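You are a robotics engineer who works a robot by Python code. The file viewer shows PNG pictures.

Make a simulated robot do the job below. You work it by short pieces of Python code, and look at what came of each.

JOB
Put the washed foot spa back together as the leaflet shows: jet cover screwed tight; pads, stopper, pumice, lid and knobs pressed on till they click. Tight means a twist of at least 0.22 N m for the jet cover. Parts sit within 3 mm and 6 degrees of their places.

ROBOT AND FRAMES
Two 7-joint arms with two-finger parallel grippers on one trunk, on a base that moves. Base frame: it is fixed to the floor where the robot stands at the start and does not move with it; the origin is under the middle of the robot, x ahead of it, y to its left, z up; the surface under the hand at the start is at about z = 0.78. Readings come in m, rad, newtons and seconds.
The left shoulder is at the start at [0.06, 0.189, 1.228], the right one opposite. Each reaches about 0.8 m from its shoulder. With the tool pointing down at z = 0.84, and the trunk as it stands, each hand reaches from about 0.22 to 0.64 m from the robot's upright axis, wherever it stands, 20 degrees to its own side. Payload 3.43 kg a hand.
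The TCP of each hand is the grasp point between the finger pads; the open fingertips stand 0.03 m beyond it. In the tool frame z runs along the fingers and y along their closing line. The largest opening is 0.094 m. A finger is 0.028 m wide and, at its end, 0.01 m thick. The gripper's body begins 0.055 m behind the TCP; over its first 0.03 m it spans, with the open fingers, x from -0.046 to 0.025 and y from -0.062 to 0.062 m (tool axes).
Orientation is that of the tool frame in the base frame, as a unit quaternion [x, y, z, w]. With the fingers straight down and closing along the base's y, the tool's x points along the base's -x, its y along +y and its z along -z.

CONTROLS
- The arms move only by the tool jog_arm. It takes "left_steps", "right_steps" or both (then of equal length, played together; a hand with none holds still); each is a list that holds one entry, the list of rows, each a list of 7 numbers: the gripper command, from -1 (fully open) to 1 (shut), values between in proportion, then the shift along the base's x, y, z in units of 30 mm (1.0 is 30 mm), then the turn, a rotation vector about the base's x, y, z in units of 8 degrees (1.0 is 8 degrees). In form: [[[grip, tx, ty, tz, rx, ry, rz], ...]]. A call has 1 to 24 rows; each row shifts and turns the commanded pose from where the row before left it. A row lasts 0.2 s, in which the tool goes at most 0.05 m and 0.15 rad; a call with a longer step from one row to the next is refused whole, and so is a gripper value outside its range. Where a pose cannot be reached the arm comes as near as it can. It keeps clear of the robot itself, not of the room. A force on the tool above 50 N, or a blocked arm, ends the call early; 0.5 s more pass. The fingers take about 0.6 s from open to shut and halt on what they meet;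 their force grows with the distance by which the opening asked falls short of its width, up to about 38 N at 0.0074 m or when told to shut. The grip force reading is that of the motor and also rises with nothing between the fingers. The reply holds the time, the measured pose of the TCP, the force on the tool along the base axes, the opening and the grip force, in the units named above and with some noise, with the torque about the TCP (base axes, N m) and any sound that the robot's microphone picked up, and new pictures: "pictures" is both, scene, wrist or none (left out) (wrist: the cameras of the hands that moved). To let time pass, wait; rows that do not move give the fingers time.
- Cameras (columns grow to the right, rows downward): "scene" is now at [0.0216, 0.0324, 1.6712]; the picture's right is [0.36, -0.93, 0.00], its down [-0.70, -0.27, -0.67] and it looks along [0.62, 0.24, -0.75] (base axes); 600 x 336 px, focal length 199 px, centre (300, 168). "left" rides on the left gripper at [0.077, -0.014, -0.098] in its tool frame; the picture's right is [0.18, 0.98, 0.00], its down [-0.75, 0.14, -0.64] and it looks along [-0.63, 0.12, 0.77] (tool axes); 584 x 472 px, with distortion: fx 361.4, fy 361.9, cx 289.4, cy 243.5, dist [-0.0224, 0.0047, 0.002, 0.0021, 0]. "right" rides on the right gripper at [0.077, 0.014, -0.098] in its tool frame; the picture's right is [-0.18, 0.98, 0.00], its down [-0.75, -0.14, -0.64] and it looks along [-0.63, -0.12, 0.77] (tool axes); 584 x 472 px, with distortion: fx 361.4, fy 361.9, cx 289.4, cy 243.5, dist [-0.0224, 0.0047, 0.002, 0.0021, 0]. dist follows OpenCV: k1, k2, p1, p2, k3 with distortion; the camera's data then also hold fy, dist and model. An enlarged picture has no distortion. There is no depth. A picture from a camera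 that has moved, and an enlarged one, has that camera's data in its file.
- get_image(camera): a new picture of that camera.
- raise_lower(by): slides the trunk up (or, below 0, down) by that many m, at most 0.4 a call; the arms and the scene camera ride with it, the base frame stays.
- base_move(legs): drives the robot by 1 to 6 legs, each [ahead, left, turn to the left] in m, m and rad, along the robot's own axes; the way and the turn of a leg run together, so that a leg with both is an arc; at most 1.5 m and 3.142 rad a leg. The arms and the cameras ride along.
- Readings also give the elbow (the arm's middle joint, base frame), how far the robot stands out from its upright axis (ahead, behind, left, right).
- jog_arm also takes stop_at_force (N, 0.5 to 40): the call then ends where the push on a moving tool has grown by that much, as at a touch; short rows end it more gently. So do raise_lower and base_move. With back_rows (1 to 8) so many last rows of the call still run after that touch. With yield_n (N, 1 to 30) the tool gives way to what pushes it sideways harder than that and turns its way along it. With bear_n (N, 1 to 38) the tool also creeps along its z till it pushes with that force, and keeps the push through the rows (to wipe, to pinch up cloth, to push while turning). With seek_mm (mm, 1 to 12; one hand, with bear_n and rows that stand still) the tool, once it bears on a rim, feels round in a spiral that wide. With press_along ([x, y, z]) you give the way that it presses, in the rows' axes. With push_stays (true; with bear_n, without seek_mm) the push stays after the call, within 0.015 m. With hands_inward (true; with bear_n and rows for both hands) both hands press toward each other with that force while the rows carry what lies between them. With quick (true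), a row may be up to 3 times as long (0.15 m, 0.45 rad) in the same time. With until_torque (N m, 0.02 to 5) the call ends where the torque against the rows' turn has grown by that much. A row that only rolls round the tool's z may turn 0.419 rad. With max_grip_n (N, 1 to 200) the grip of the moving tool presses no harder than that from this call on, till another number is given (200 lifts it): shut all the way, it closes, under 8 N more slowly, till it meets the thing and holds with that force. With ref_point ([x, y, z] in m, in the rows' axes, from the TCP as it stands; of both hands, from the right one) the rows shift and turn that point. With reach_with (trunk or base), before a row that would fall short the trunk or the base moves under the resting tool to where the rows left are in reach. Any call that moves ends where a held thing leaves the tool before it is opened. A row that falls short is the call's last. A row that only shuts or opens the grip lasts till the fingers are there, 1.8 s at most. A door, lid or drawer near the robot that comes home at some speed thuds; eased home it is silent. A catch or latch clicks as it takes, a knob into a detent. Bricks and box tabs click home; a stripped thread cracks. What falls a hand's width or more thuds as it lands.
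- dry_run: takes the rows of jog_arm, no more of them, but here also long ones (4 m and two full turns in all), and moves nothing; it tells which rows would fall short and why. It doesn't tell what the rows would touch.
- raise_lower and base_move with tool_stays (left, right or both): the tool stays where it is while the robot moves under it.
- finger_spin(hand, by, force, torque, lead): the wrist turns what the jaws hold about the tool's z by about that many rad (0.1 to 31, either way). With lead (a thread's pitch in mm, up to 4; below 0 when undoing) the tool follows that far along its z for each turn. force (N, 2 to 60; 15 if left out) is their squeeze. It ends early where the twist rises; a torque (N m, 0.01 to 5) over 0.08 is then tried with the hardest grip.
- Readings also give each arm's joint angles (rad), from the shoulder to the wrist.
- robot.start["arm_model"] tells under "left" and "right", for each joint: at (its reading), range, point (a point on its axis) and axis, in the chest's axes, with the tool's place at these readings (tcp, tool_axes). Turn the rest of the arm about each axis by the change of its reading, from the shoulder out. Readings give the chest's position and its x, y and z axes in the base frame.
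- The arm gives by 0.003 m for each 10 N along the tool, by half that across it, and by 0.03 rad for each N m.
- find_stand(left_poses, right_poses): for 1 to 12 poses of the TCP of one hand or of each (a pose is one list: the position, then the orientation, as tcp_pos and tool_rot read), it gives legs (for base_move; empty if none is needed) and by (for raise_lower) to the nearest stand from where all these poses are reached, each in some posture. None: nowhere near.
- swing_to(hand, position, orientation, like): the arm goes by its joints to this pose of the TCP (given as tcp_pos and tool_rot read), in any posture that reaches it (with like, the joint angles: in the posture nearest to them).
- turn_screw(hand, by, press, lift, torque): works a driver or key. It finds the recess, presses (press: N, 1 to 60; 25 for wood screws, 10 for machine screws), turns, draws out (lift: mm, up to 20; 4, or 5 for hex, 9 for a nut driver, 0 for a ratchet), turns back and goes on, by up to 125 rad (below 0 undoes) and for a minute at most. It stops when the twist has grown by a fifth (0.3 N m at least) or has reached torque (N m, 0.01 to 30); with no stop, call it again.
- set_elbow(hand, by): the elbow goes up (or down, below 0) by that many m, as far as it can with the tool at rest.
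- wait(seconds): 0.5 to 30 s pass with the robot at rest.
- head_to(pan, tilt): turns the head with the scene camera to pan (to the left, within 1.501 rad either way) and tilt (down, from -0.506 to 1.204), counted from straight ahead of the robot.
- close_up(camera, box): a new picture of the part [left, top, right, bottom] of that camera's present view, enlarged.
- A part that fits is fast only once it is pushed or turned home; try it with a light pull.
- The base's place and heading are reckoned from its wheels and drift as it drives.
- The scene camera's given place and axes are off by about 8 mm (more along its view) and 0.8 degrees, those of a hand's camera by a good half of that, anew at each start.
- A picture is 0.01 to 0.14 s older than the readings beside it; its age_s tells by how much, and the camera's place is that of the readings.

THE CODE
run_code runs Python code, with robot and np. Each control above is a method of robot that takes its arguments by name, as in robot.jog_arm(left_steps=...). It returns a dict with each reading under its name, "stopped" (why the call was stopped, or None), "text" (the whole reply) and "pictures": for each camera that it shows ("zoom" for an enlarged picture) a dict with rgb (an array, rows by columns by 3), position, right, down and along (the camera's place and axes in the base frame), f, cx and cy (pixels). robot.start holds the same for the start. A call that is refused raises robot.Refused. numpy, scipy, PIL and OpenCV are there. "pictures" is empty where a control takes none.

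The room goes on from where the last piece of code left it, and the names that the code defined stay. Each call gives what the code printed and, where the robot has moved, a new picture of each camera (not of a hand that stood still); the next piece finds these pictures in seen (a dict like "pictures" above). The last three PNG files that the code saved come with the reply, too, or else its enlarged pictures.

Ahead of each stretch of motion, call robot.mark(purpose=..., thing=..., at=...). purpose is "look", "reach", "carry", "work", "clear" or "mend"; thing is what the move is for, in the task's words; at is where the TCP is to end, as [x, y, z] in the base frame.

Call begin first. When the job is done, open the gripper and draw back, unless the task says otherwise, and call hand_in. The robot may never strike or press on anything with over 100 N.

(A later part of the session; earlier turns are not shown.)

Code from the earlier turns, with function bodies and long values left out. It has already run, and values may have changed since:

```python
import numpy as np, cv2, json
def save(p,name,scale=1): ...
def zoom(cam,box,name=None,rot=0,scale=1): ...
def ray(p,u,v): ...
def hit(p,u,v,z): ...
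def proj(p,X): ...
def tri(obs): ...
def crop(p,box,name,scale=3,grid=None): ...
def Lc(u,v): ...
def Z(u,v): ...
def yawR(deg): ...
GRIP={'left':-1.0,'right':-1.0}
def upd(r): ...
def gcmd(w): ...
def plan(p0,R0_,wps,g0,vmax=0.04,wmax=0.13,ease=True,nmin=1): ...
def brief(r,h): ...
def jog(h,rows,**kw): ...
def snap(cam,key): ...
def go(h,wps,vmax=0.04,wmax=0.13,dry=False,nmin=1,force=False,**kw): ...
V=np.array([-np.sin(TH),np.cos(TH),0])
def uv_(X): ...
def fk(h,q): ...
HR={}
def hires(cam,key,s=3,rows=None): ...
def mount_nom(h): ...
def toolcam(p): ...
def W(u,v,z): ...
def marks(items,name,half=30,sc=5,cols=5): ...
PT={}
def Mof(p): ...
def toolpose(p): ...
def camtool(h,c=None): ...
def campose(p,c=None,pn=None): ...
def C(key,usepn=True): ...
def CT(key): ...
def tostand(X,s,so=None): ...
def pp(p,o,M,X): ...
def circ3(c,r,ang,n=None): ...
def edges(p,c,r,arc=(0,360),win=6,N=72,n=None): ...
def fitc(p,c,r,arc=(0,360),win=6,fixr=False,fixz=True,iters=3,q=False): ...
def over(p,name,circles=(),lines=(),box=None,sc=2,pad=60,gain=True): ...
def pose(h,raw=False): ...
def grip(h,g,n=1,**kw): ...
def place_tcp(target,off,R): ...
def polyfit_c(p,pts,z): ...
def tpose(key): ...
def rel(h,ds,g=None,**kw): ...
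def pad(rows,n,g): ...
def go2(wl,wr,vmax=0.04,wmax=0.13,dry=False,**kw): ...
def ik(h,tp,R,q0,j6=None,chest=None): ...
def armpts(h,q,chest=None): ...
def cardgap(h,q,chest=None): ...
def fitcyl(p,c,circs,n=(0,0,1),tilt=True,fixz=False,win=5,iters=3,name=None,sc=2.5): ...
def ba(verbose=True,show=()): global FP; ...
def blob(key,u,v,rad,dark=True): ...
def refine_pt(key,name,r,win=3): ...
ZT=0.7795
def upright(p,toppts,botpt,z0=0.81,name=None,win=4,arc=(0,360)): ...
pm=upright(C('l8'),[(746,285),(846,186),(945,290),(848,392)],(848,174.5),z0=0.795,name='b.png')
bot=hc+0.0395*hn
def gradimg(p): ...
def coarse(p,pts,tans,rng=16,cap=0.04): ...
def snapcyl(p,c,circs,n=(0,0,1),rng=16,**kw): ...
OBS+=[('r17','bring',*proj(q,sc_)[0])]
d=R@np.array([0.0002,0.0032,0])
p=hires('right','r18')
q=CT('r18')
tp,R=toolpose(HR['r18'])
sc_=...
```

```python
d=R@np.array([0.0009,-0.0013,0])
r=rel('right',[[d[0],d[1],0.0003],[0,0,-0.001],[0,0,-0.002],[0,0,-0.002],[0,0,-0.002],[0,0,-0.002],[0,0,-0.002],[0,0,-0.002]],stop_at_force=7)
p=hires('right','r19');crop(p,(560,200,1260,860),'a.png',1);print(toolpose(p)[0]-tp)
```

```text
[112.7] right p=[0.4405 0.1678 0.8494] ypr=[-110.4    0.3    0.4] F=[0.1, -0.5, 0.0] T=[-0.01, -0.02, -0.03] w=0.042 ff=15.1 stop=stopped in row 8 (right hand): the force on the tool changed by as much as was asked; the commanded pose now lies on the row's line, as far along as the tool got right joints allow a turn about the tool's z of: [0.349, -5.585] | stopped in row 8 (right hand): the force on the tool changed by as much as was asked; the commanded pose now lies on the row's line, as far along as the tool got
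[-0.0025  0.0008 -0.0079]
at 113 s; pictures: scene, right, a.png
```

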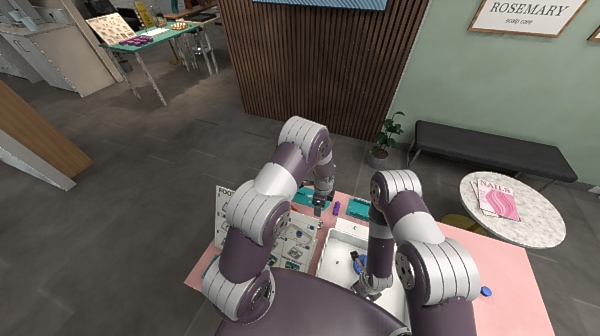

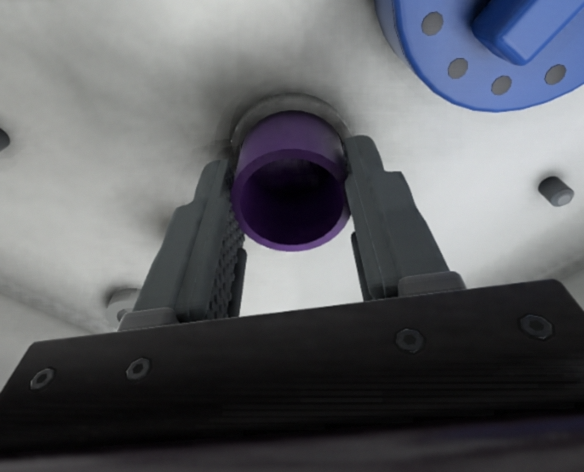

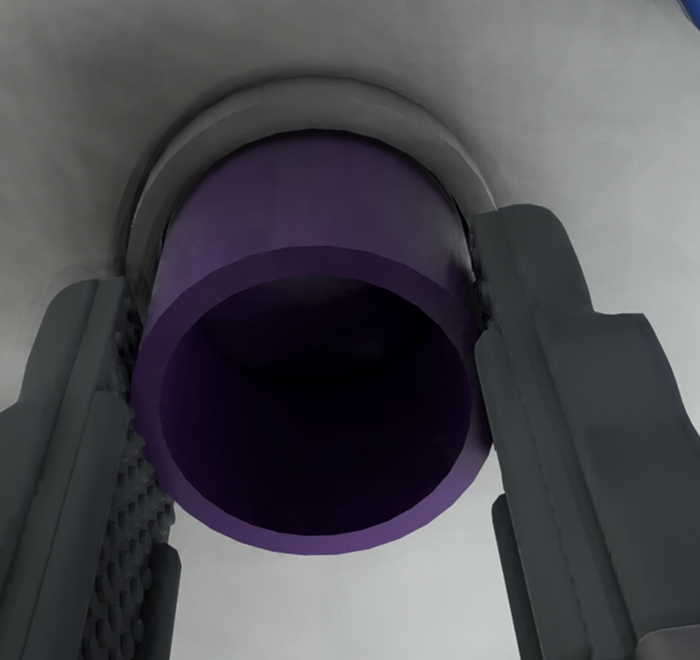

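```python
print(hit(C('r2'),1155,405,0.792),hit(C('r2'),1167,445,0.81),tri([(C('r2'),1155,405),(C('r3'),1358,800)]))
st=hit(C('r2'),1155,405,0.792)
c=pm[0]+0.002*V
wl=[([c[0]+0.005,c[1]+0.004,0.90],yawR(-76),gcmd(0.064)),([c[0],c[1],0.86],yawR(-84),None),([c[0],c[1],0.838],None,None)]
wr=[([0.445,0.167,0.93],yawR(-105),None),([0.52,0.14,0.975],yawR(-90),None),([0.72,0.09,0.975],yawR(-35),gcmd(0.04)),([st[0],st[1],0.93],yawR(-14),None)]
go2(wl,wr,dry=True,vmax=0.035)
```

```text
[0.7452 0.0876 0.792 ] [0.7486 0.0881 0.81  ] (array([0.7453, 0.0872, 0.7923]), [0.0004, 0.0004])
17 every row is in reach
at 113 s; pictures: scene
```

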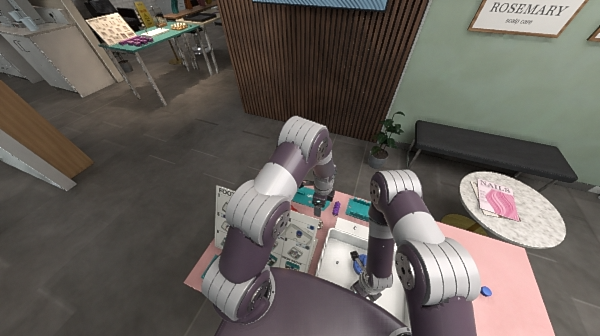

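```python
wr=[([0.445,0.167,0.93],yawR(-95),None),([0.52,0.14,0.975],yawR(-65),None),([0.72,0.09,0.975],yawR(10),gcmd(0.04)),([st[0],st[1],0.925],yawR(30),None)]
go2(wl,wr,dry=True,vmax=0.035,wmax=0.14)
robot.mark(purpose='clear',thing='basket',at=[0.445,0.167,0.93])
r=grip('right',gcmd(0.056))
robot.mark(purpose='reach',thing='pumice (left hand), stopper (right hand)',at=[float(c[0]),float(c[1]),0.8125])
r=go2(wl,wr,vmax=0.035,wmax=0.14)
print(r['left_joint angles'],cardgap('left',r['left_joint angles']),r['right_joint angles'])
p=hires('left','l9');save(p,'a.png');p=hires('right','r20');save(p,'b.png')
```

```text
19 every row is in reach
[114.1] right p=[0.4403 0.1661 0.8492] ypr=[-110.2    0.3    0.2] F=[0.2, 0.9, -0.6] T=[-0.02, 0.03, -0.01] w=0.0561 ff=0.1 stop=None right joints allow a turn about the tool's z of: [0.349, -5.585]
[119.5] left p=[0.5815 0.4406 0.8365] ypr=[-84.    0.1  -0.2] F=[-0.3, -0.6, -0.1] T=[0.0, -0.02, 0.0] w=0.065 ff=0.1 stop=None left joints allow a turn about the tool's z of: [1.396, -4.538] | right joints allow a turn about the tool's z of: [3.316, -2.443]
[119.5] right p=[0.7458 0.0894 0.9263] ypr=[30.3 -0.1 -0. ] F=[-0.2, 0.3, -0.2] T=[0.03, -0.01, 0.0] w=0.0401 ff=0.1 stop=None left joints allow a turn about the tool's z of: [1.396, -4.538] | right joints allow a turn about the tool's z of: [3.316, -2.443]
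[-0.209, 0.993, 0.401, 1.527, -0.003, 0.222, -1.543] [0.191 0.095 0.097 0.118] [0.194, 1.033, -0.024, 1.651, 0.0, 0.48, -0.431]
at 120 s; pictures: scene, right, left, a.png, b.png
```

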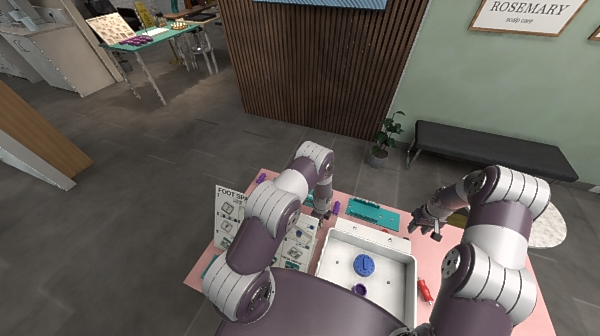

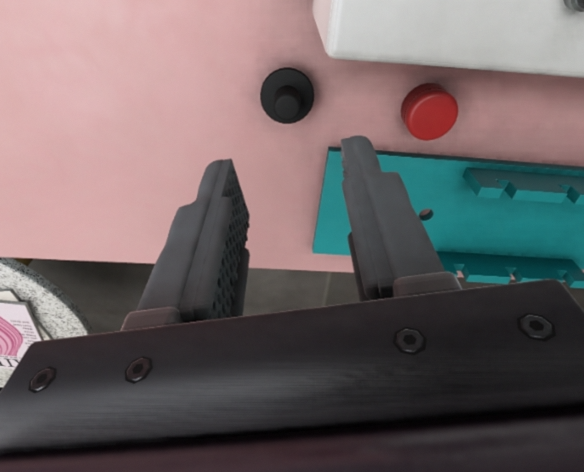

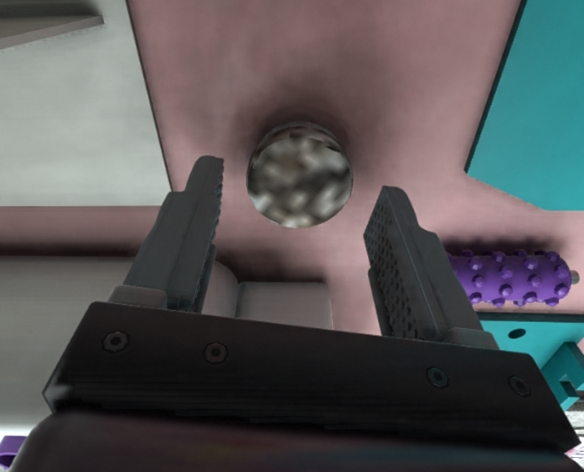

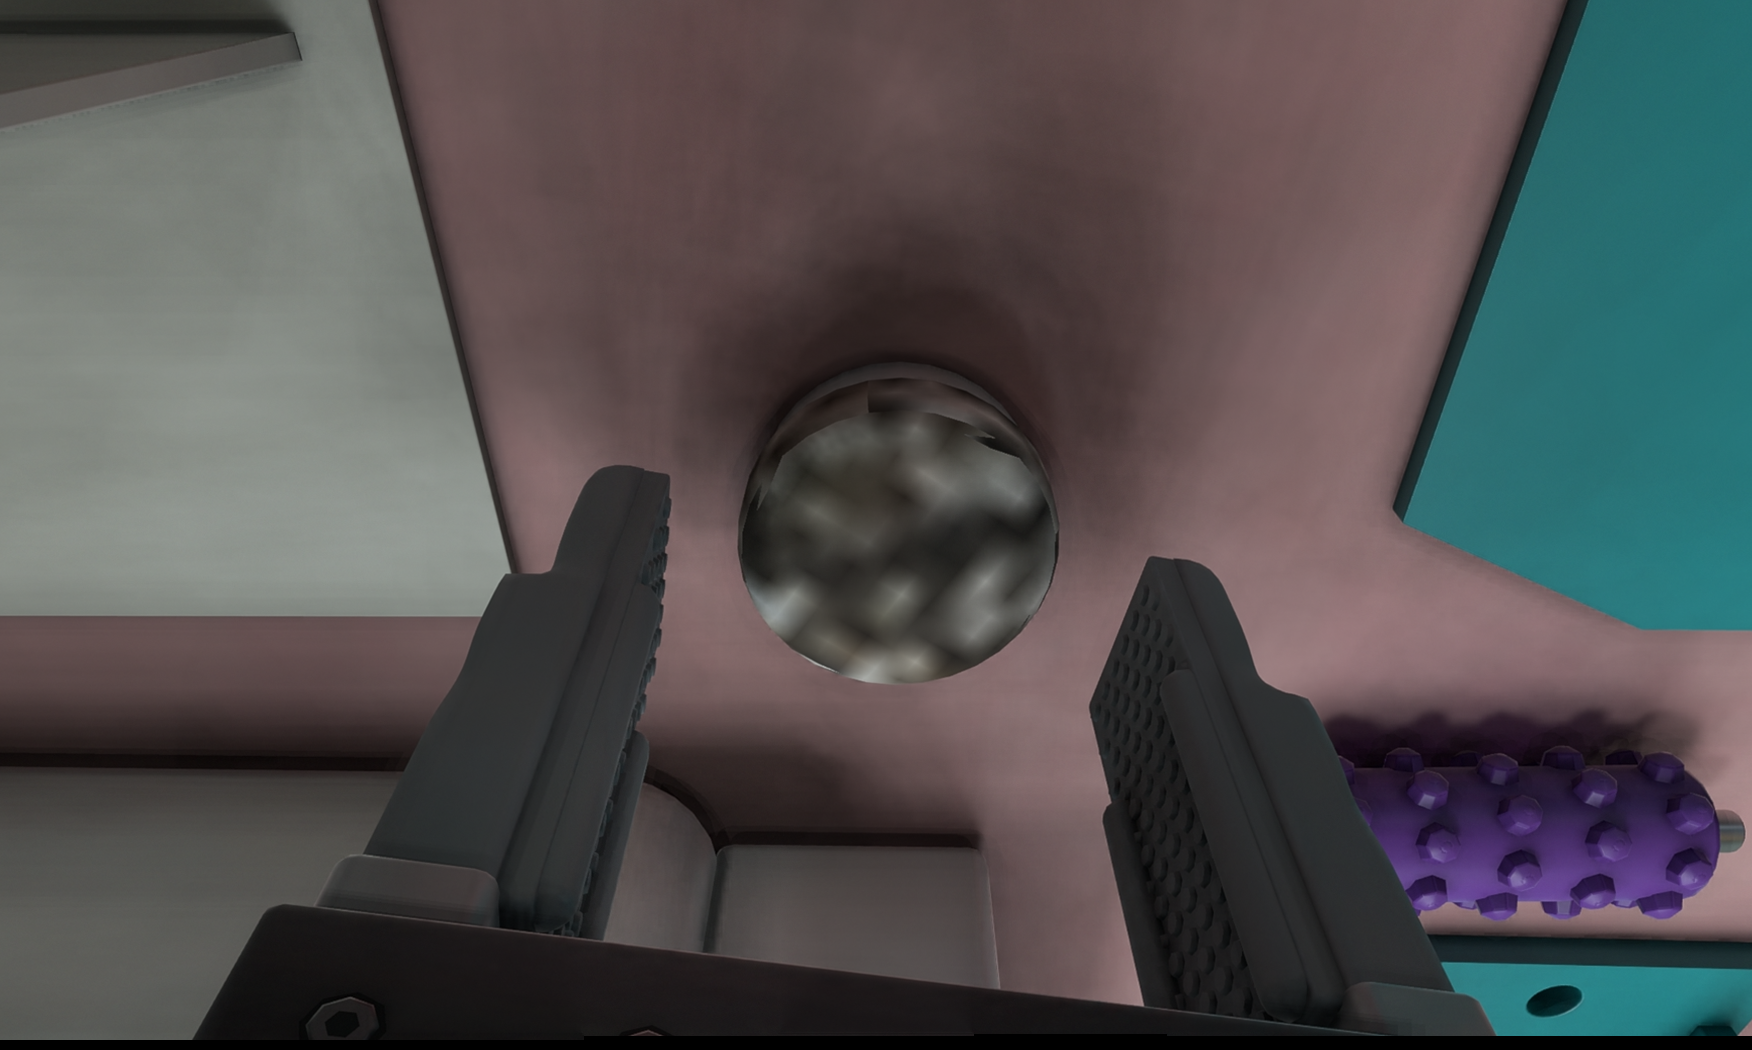

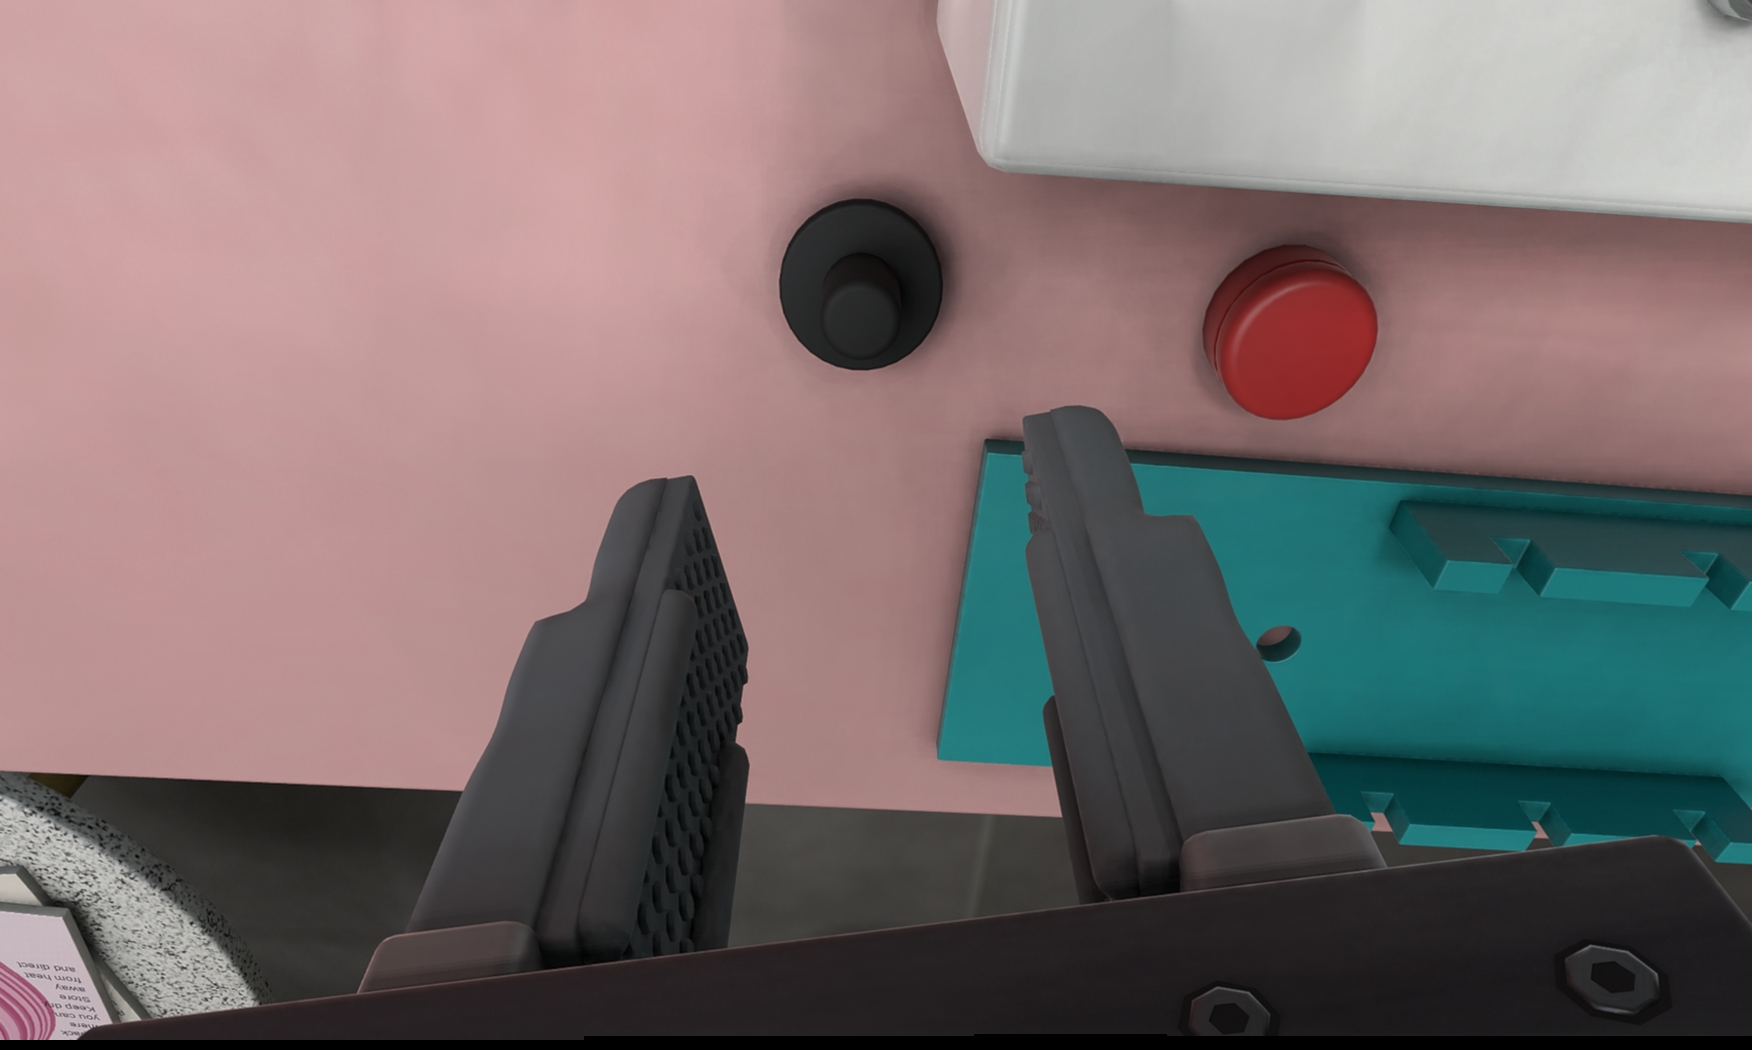

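```python
p=C('r20');c,r_=polyfit_c(p,[(780,285),(861,200),(942,285),(861,370)],0.792);c,r_=fitc(p,c,r_,win=3);OBS.append(('r20','stdisc',*proj(p,c)[0]))
p=C('r2');c2,r2=fitc(p,c,r_,win=5,arc=(-60,200));OBS.append(('r2','stdisc',*proj(p,c2)[0]))
p=C('r3');c3,r3=fitc(p,c,r_,win=8,arc=(100,270));OBS.append(('r3','stdisc',*proj(p,c3)[0]))
OBS+=[('r20','p1h1',1279,643.5),('r20','p1c1',988,453),('r20','p1r1',1449,560),('r20','stknob',860.5,322),('r2','stknob',1169,446)]
ba(show=('stdisc','stknob','p1c1'))
p=C('r20');sd=fitc(p,PT['stdisc'],r_,win=3);k=PT['stdisc'].copy();k[2]=0.810
over(p,'a.png',[sd,(k,0.0075),(sd[0],0.008)],sc=5,pad=25)
over(C('r3'),'b.png',[sd,(k,0.0075),(sd[0],0.008),([*k[:2],ZT],0.008)],sc=3,pad=40)
q=CT('l9');tp,R=toolpose(HR['l9']);c0=R.T@(pm[0]-tp)
pc,pn=snapcyl(q,c0,[(0.024,0.001,(60,300)),(0.024,0.015,(-50,50))],tilt=False,name='c.png');print(c0,tp)
```

```text
circle [0.7489 0.0885 0.792 ] r 0.0169 n 72 inl 0.96 px [860.5 288.4]
circle [0.7496 0.0863 0.792 ] r 0.0183 n 50 inl 0.78 px [1146.1  419.4]
circle [0.7492 0.0875 0.792 ] r 0.0166 n 64 inl 0.97 px [1353.   814.8]
left [ 6.48 -4.66 -3.91  5.99  0.75  2.33] +- [0.34 0.24 0.78 1.36 1.81 1.01]
right [-4.75 -1.36  2.22  0.71 -3.64  1.39] +- [0.35 0.24 0.76 1.38 1.87 1.1 ]
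rms 0.61 stands {}
 big ('r20', 'stdisc', np.float64(860.5238168879333), np.float64(288.36480872790156)) [-2.2  0.8]
 big ('r2', 'stdisc', np.float64(1146.14547110808), np.float64(419.40730011917975)) [ 4.6 -1.2]
 big ('r2', 'stknob', 1169, 446) [-1.4  2.9]
p1c1 [0.7752 0.1283 0.7877] [0.7 0.4 1.3]
stdisc [0.7493 0.0877 0.7915] [0.6 0.4 1.2]
stknob [0.7483 0.088  0.8124] [0.8 0.5 1.8]
pn r20 [-0.1 -0.6  0.5  0.1 -0.3 -0.3]
circle [0.749  0.088  0.7915] r 0.0170 n 72 inl 0.96 px [860.5 288.4]
a.png box [752, 174, 968, 394] sc 5.00
b.png box [1207, 689, 1506, 974] sc 3.00
coarse -4 9 0.038
cyl [-0.0013  0.0009  0.0422] tilt deg [-0.  0.] inl 0.95 79
c.png box [681, 312, 1114, 743] sc 2.50
[-0.0003  0.0014  0.0436] [0.5805 0.4397 0.8377]
at 120 s; pictures: a.png, b.png, c.png
```

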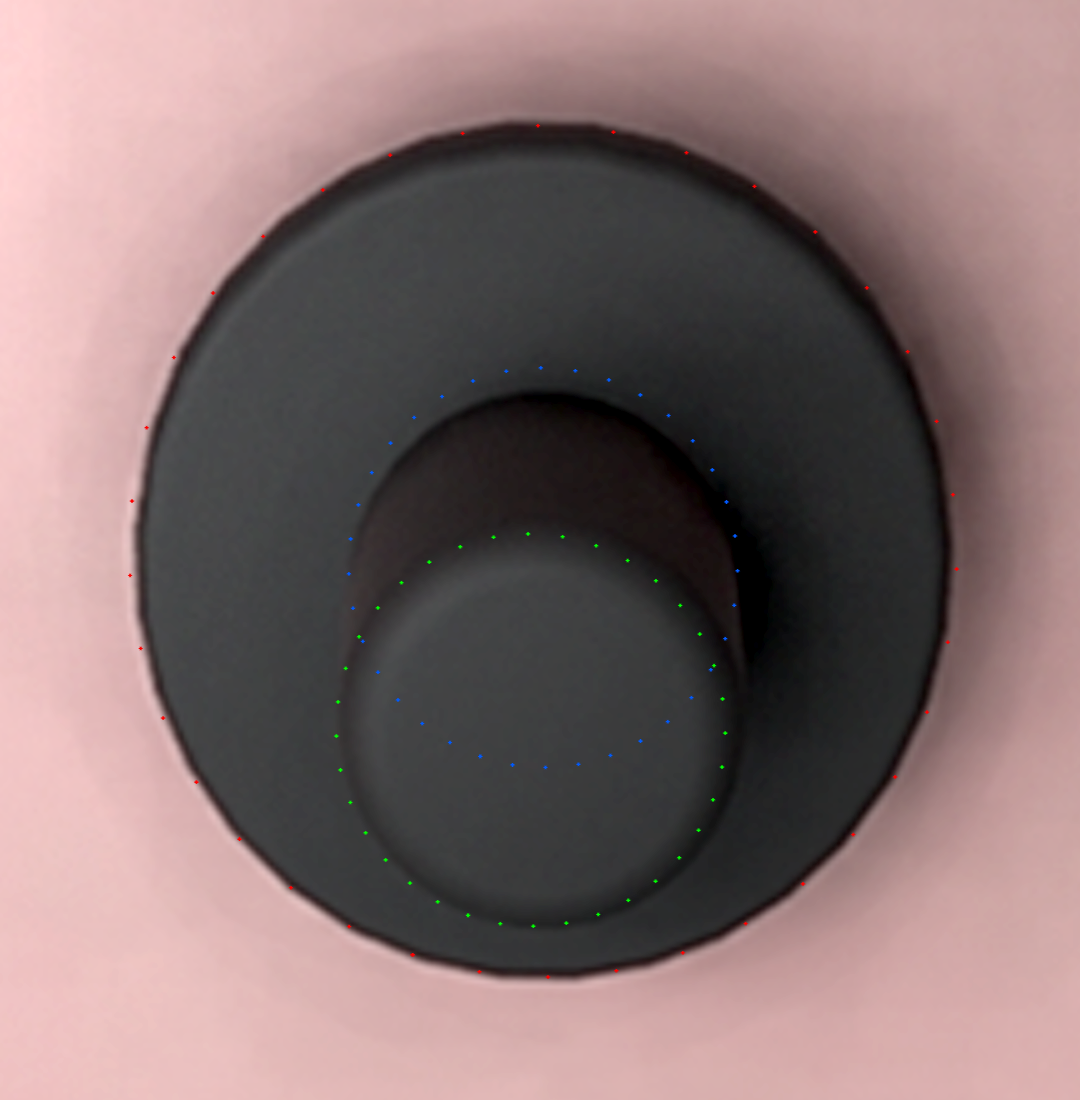

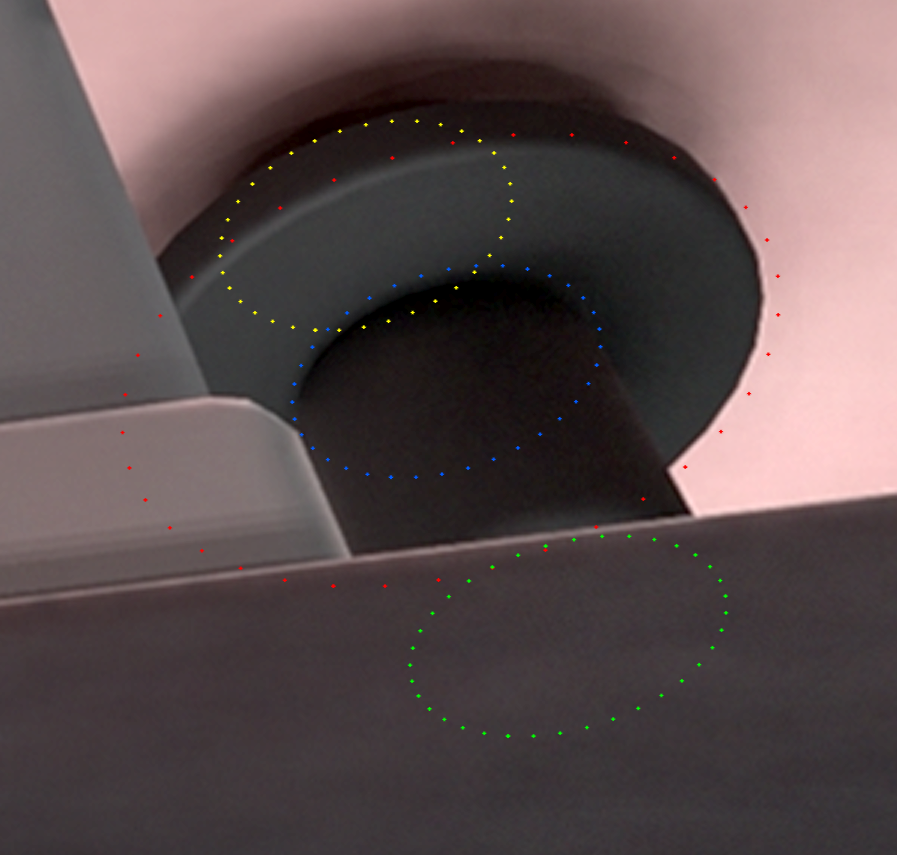

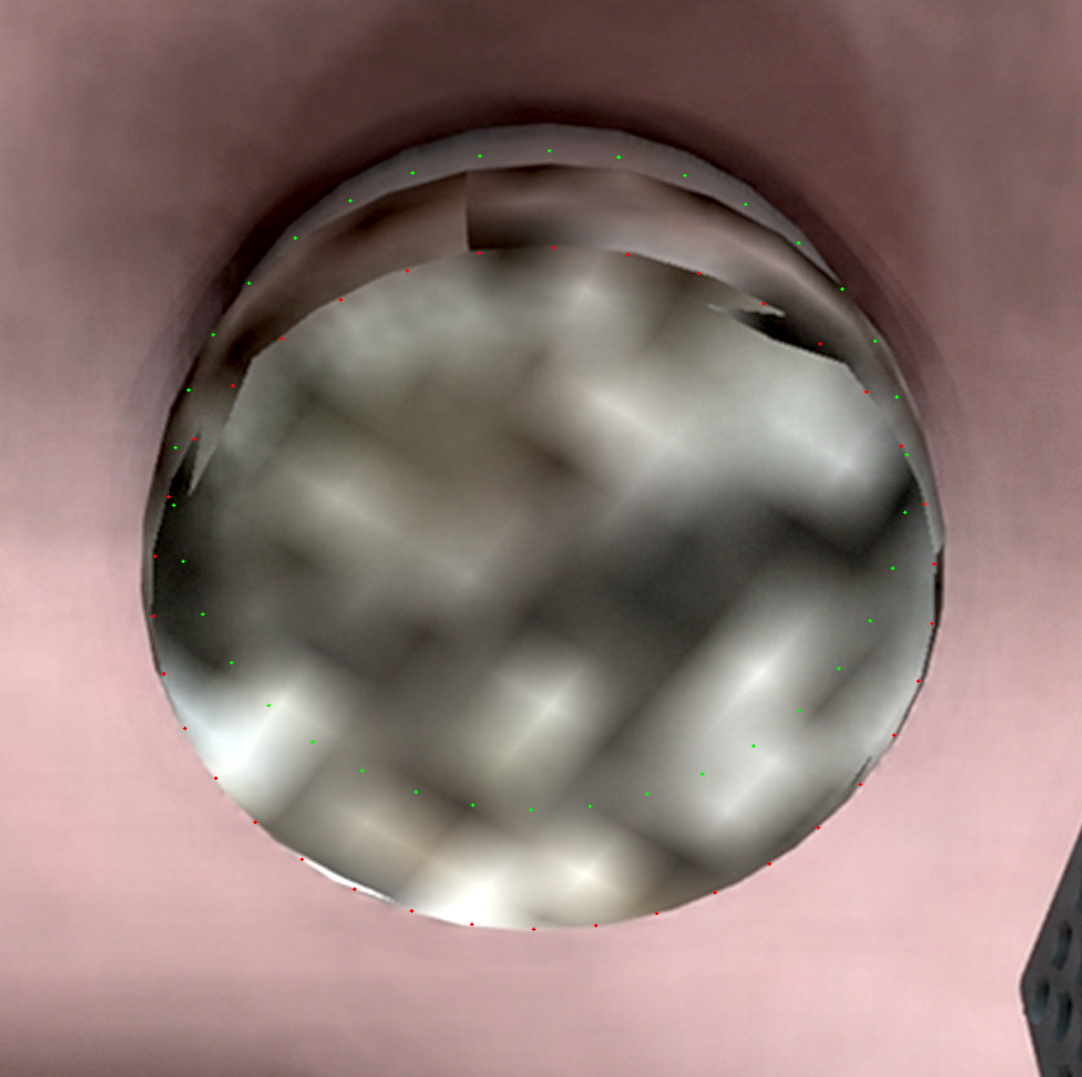

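```python
OBS=[o for o in OBS if o[1] not in('stdisc','stknob')]
ba(verbose=False)
tpr,Rr_=tpose('r20');tgt=np.array([0.7487,0.0882,0.826]);dr=tgt-tpr
dl=R@np.array([-0.0003,0.0009,0.0237])
fr=np.array([0.22,0.3,0.22,0.12,0.07,0.04,0.03]);fxy=np.array([0.4,0.4,0.2,0,0,0,0])
gr=gcmd(0.034)
rr=[[gr,dr[0]*b/0.03,dr[1]*b/0.03,dr[2]*a/0.03,0,0,-12*b/8] for a,b in zip(fr,fxy)]
rl=[[GRIP['left'],dl[0]*b/0.03,dl[1]*b/0.03,dl[2]*a/0.03,0,0,0] for a,b in zip(fr,fxy)]
def both(rl,rr,**kw):
    n=max(len(rl),len(rr));rl=pad(rl,n,GRIP['left']);rr=pad(rr,n,GRIP['right'])
    r=upd(robot.jog_arm(left_steps=[[list(map(float,x)) for x in rl]],right_steps=[[list(map(float,x)) for x in rr]],**kw));GRIP['left']=rl[-1][0];GRIP['right']=rr[-1][0];brief(r,'left');brief(r,'right');return r
r=both(rl,rr)
p=hires('left','l10');crop(p,(500,250,1300,950),'a.png',1);p=hires('right','r21')
q=CT('r21');tp,R_=toolpose(p);c0=R_.T@(np.array([0.7487,0.0882,0.7925])-tp);print(c0)
sc_,sn_=snapcyl(q,c0,[(0.0165,0.004,(-70,70)),(0.0165,0.0005,(80,130)),(0.0165,0.0005,(230,280)),(0.0075,0,(-70,70)),(0.0075,-0.0175,(100,260))],tilt=False,name='b.png',sc=3.5)
```

```text
[121.5] left p=[0.5825 0.4389 0.8137] ypr=[-84.    0.1  -0.2] F=[0.5, 0.1, -0.6] T=[0.01, 0.03, 0.02] w=0.065 ff=0.0 stop=None left joints allow a turn about the tool's z of: [1.396, -4.538] | right joints allow a turn about the tool's z of: [3.142, -2.793]
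[121.5] right p=[0.7462 0.0858 0.8272] ypr=[18.4  0.1 -0.1] F=[0.1, -0.3, -0.4] T=[-0.01, -0.01, -0.04] w=0.0336 ff=0.0 stop=None left joints allow a turn about the tool's z of: [1.396, -4.538] | right joints allow a turn about the tool's z of: [3.142, -2.793]
[-0.0027  0.0012  0.0338]
coarse -4 -6 0.038
cyl [-0.0022  0.0008  0.0344] tilt deg [-0. -0.] inl 0.98 127
b.png box [702, 349, 1064, 717] sc 2.99
at 122 s; pictures: scene, right, left, a.png, b.png
```

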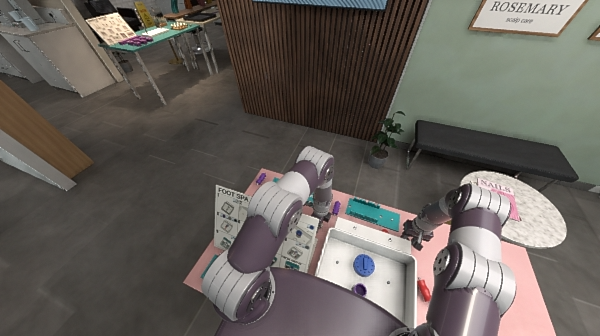

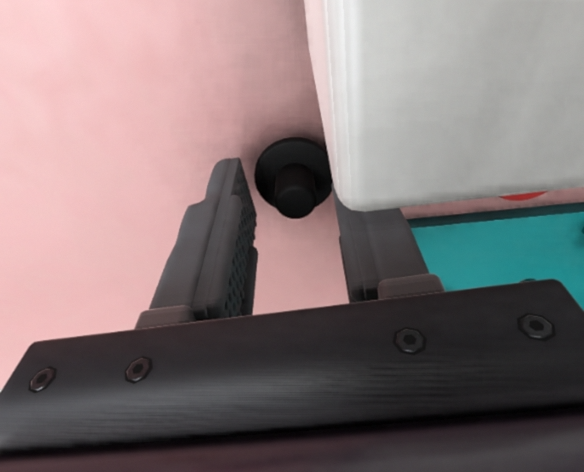

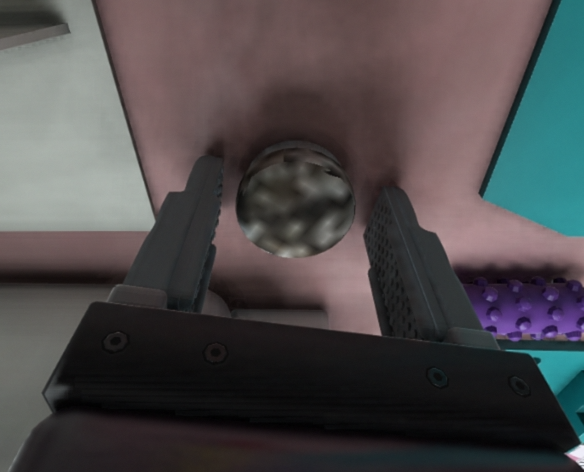

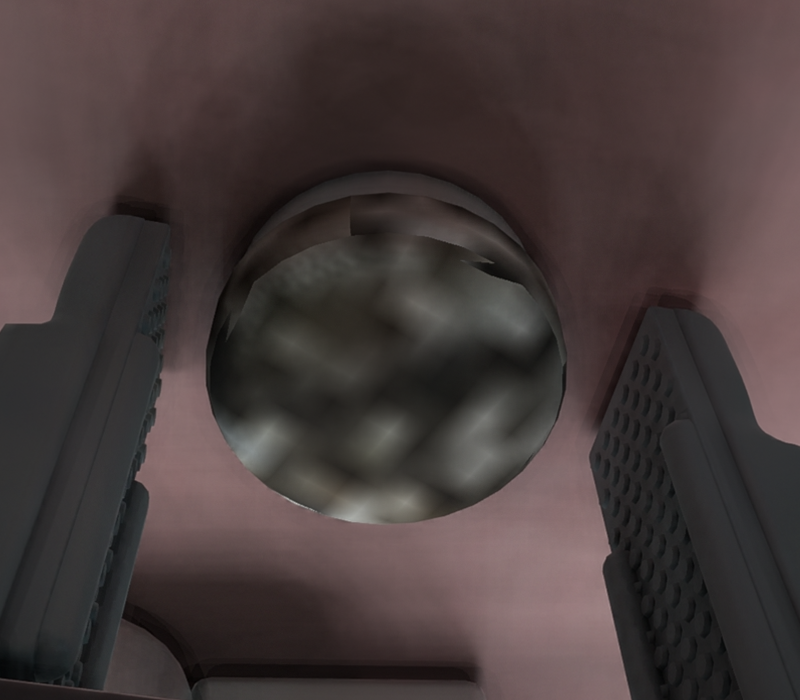

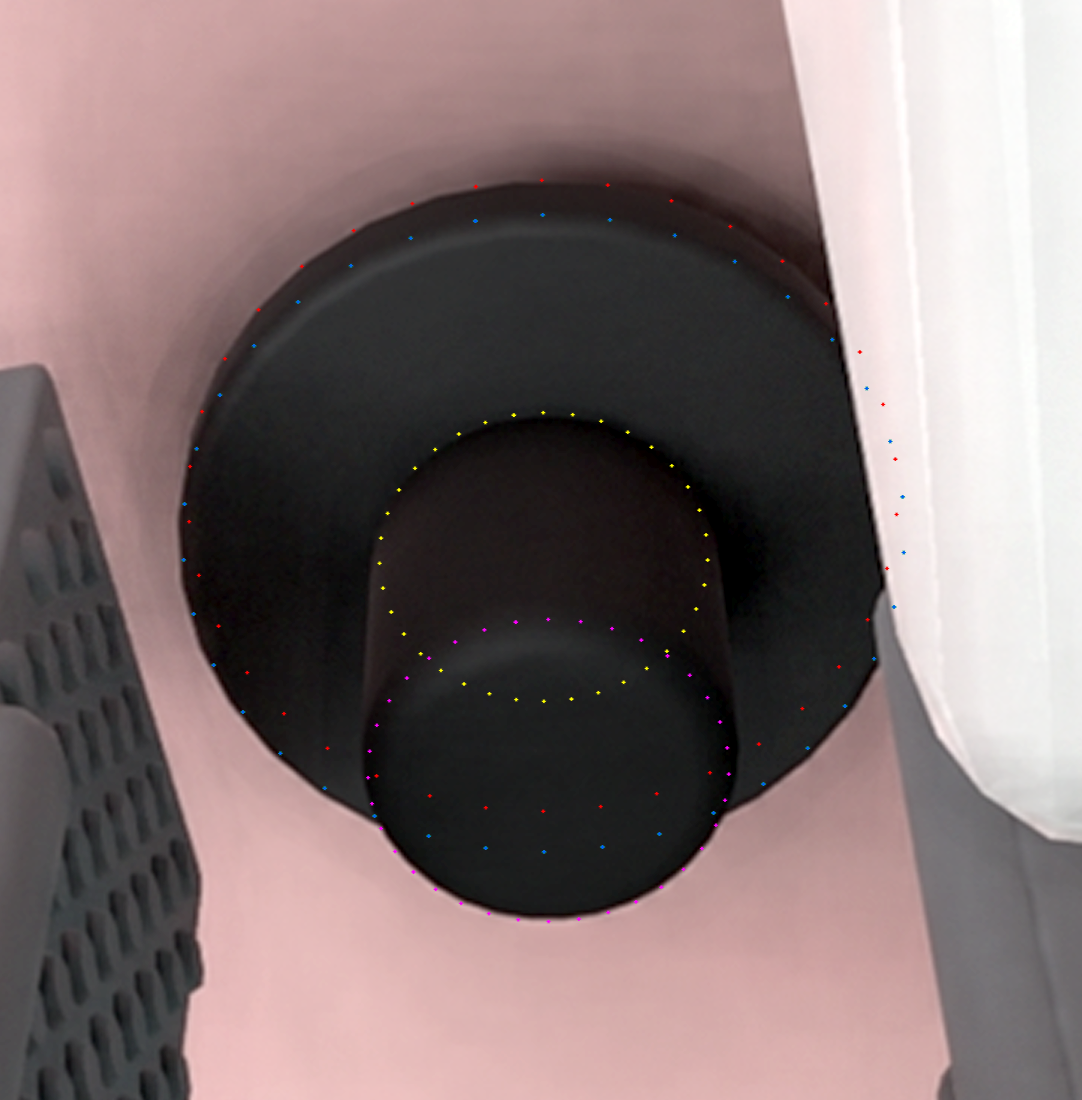

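```python
dr=R_@np.array([-0.0015,0.0008,0.0022]);dl=R@np.array([0,-0.0017,0])
r=both([[gcmd(0.058),*(dl/0.03),0,0,0]],[[gcmd(0.024),*(dr/0.03),0,0,0]])
r=both([[1,0,0,0,0,0,0]],[[1,0,0,0,0,0,0]],max_grip_n=200)
pl,_=pose('left');pr,_=pose('right')
wl=[([pl[0],pl[1],0.85],None,None),([pl[0]+0.008,pl[1]+0.002,0.96],yawR(-78),None),(W(0.68,0.10,0.98),yawR(-74),None),(W(0.56,0.06,0.98),None,None)]
wr=[([pr[0],pr[1],0.94],None,None),(W(0.70,-0.16,0.98),yawR(45),None),(W(0.52,-0.24,0.98),yawR(110),None)]
go2(wl,wr,dry=True,wmax=0.14)
assert r['left_gripper_width']>0.04 and r['right_gripper_width']>0.01
robot.mark(purpose='carry',thing='pumice (left hand), stopper (right hand)',at=list(map(float,W(0.397,0.039,0.875))))
r=go2(wl,wr,wmax=0.14)
p=hires('left','l11');save(p,'a.png');p=hires('right','r22');save(p,'b.png')
```

```text
[122.3] left p=[0.5803 0.4404 0.8138] ypr=[-84.    0.1  -0.4] F=[0.5, -0.3, -0.1] T=[0.0, 0.0, 0.04] w=0.0579 ff=0.2 stop=None left joints allow a turn about the tool's z of: [1.396, -4.538] | right joints allow a turn about the tool's z of: [3.142, -2.793]
[122.3] right p=[0.7474 0.0861 0.8249] ypr=[18.4  0.2  0. ] F=[-0.1, -0.7, -0.1] T=[0.0, -0.02, 0.01] w=0.0257 ff=0.1 stop=None left joints allow a turn about the tool's z of: [1.396, -4.538] | right joints allow a turn about the tool's z of: [3.142, -2.793]
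[123.3] left p=[0.5796 0.4395 0.8127] ypr=[-84.2  -0.1   0.1] F=[-0.4, 0.4, -0.5] T=[-0.03, 0.01, -0.01] w=0.0462 ff=37.9 stop=None left joints allow a turn about the tool's z of: [1.396, -4.538] | right joints allow a turn about the tool's z of: [3.142, -2.793]
[123.3] right p=[0.7474 0.0868 0.8245] ypr=[18.4 -0.1  0.2] F=[-0.1, 0.6, 0.3] T=[0.01, 0.01, -0.02] w=0.0143 ff=38.0 stop=None left joints allow a turn about the tool's z of: [1.396, -4.538] | right joints allow a turn about the tool's z of: [3.142, -2.793]
16 every row is in reach
[127.3] left p=[0.5196 0.2142 0.9798] ypr=[-74.2  -0.1   0.1] F=[0.7, -0.1, -0.6] T=[0.0, 0.01, -0.01] w=0.0462 ff=37.7 stop=None left joints allow a turn about the tool's z of: [2.094, -3.665] | right joints allow a turn about the tool's z of: [5.411, -0.698]
[127.3] right p=[ 0.5643 -0.0852  0.979 ] ypr=[109.8   0.2  -0.3] F=[-0.1, 0.3, -0.1] T=[0.05, 0.01, 0.03] w=0.0142 ff=38.0 stop=None left joints allow a turn about the tool's z of: [2.094, -3.665] | right joints allow a turn about the tool's z of: [5.411, -0.698]
at 127 s; pictures: scene, right, left, a.png, b.png
```

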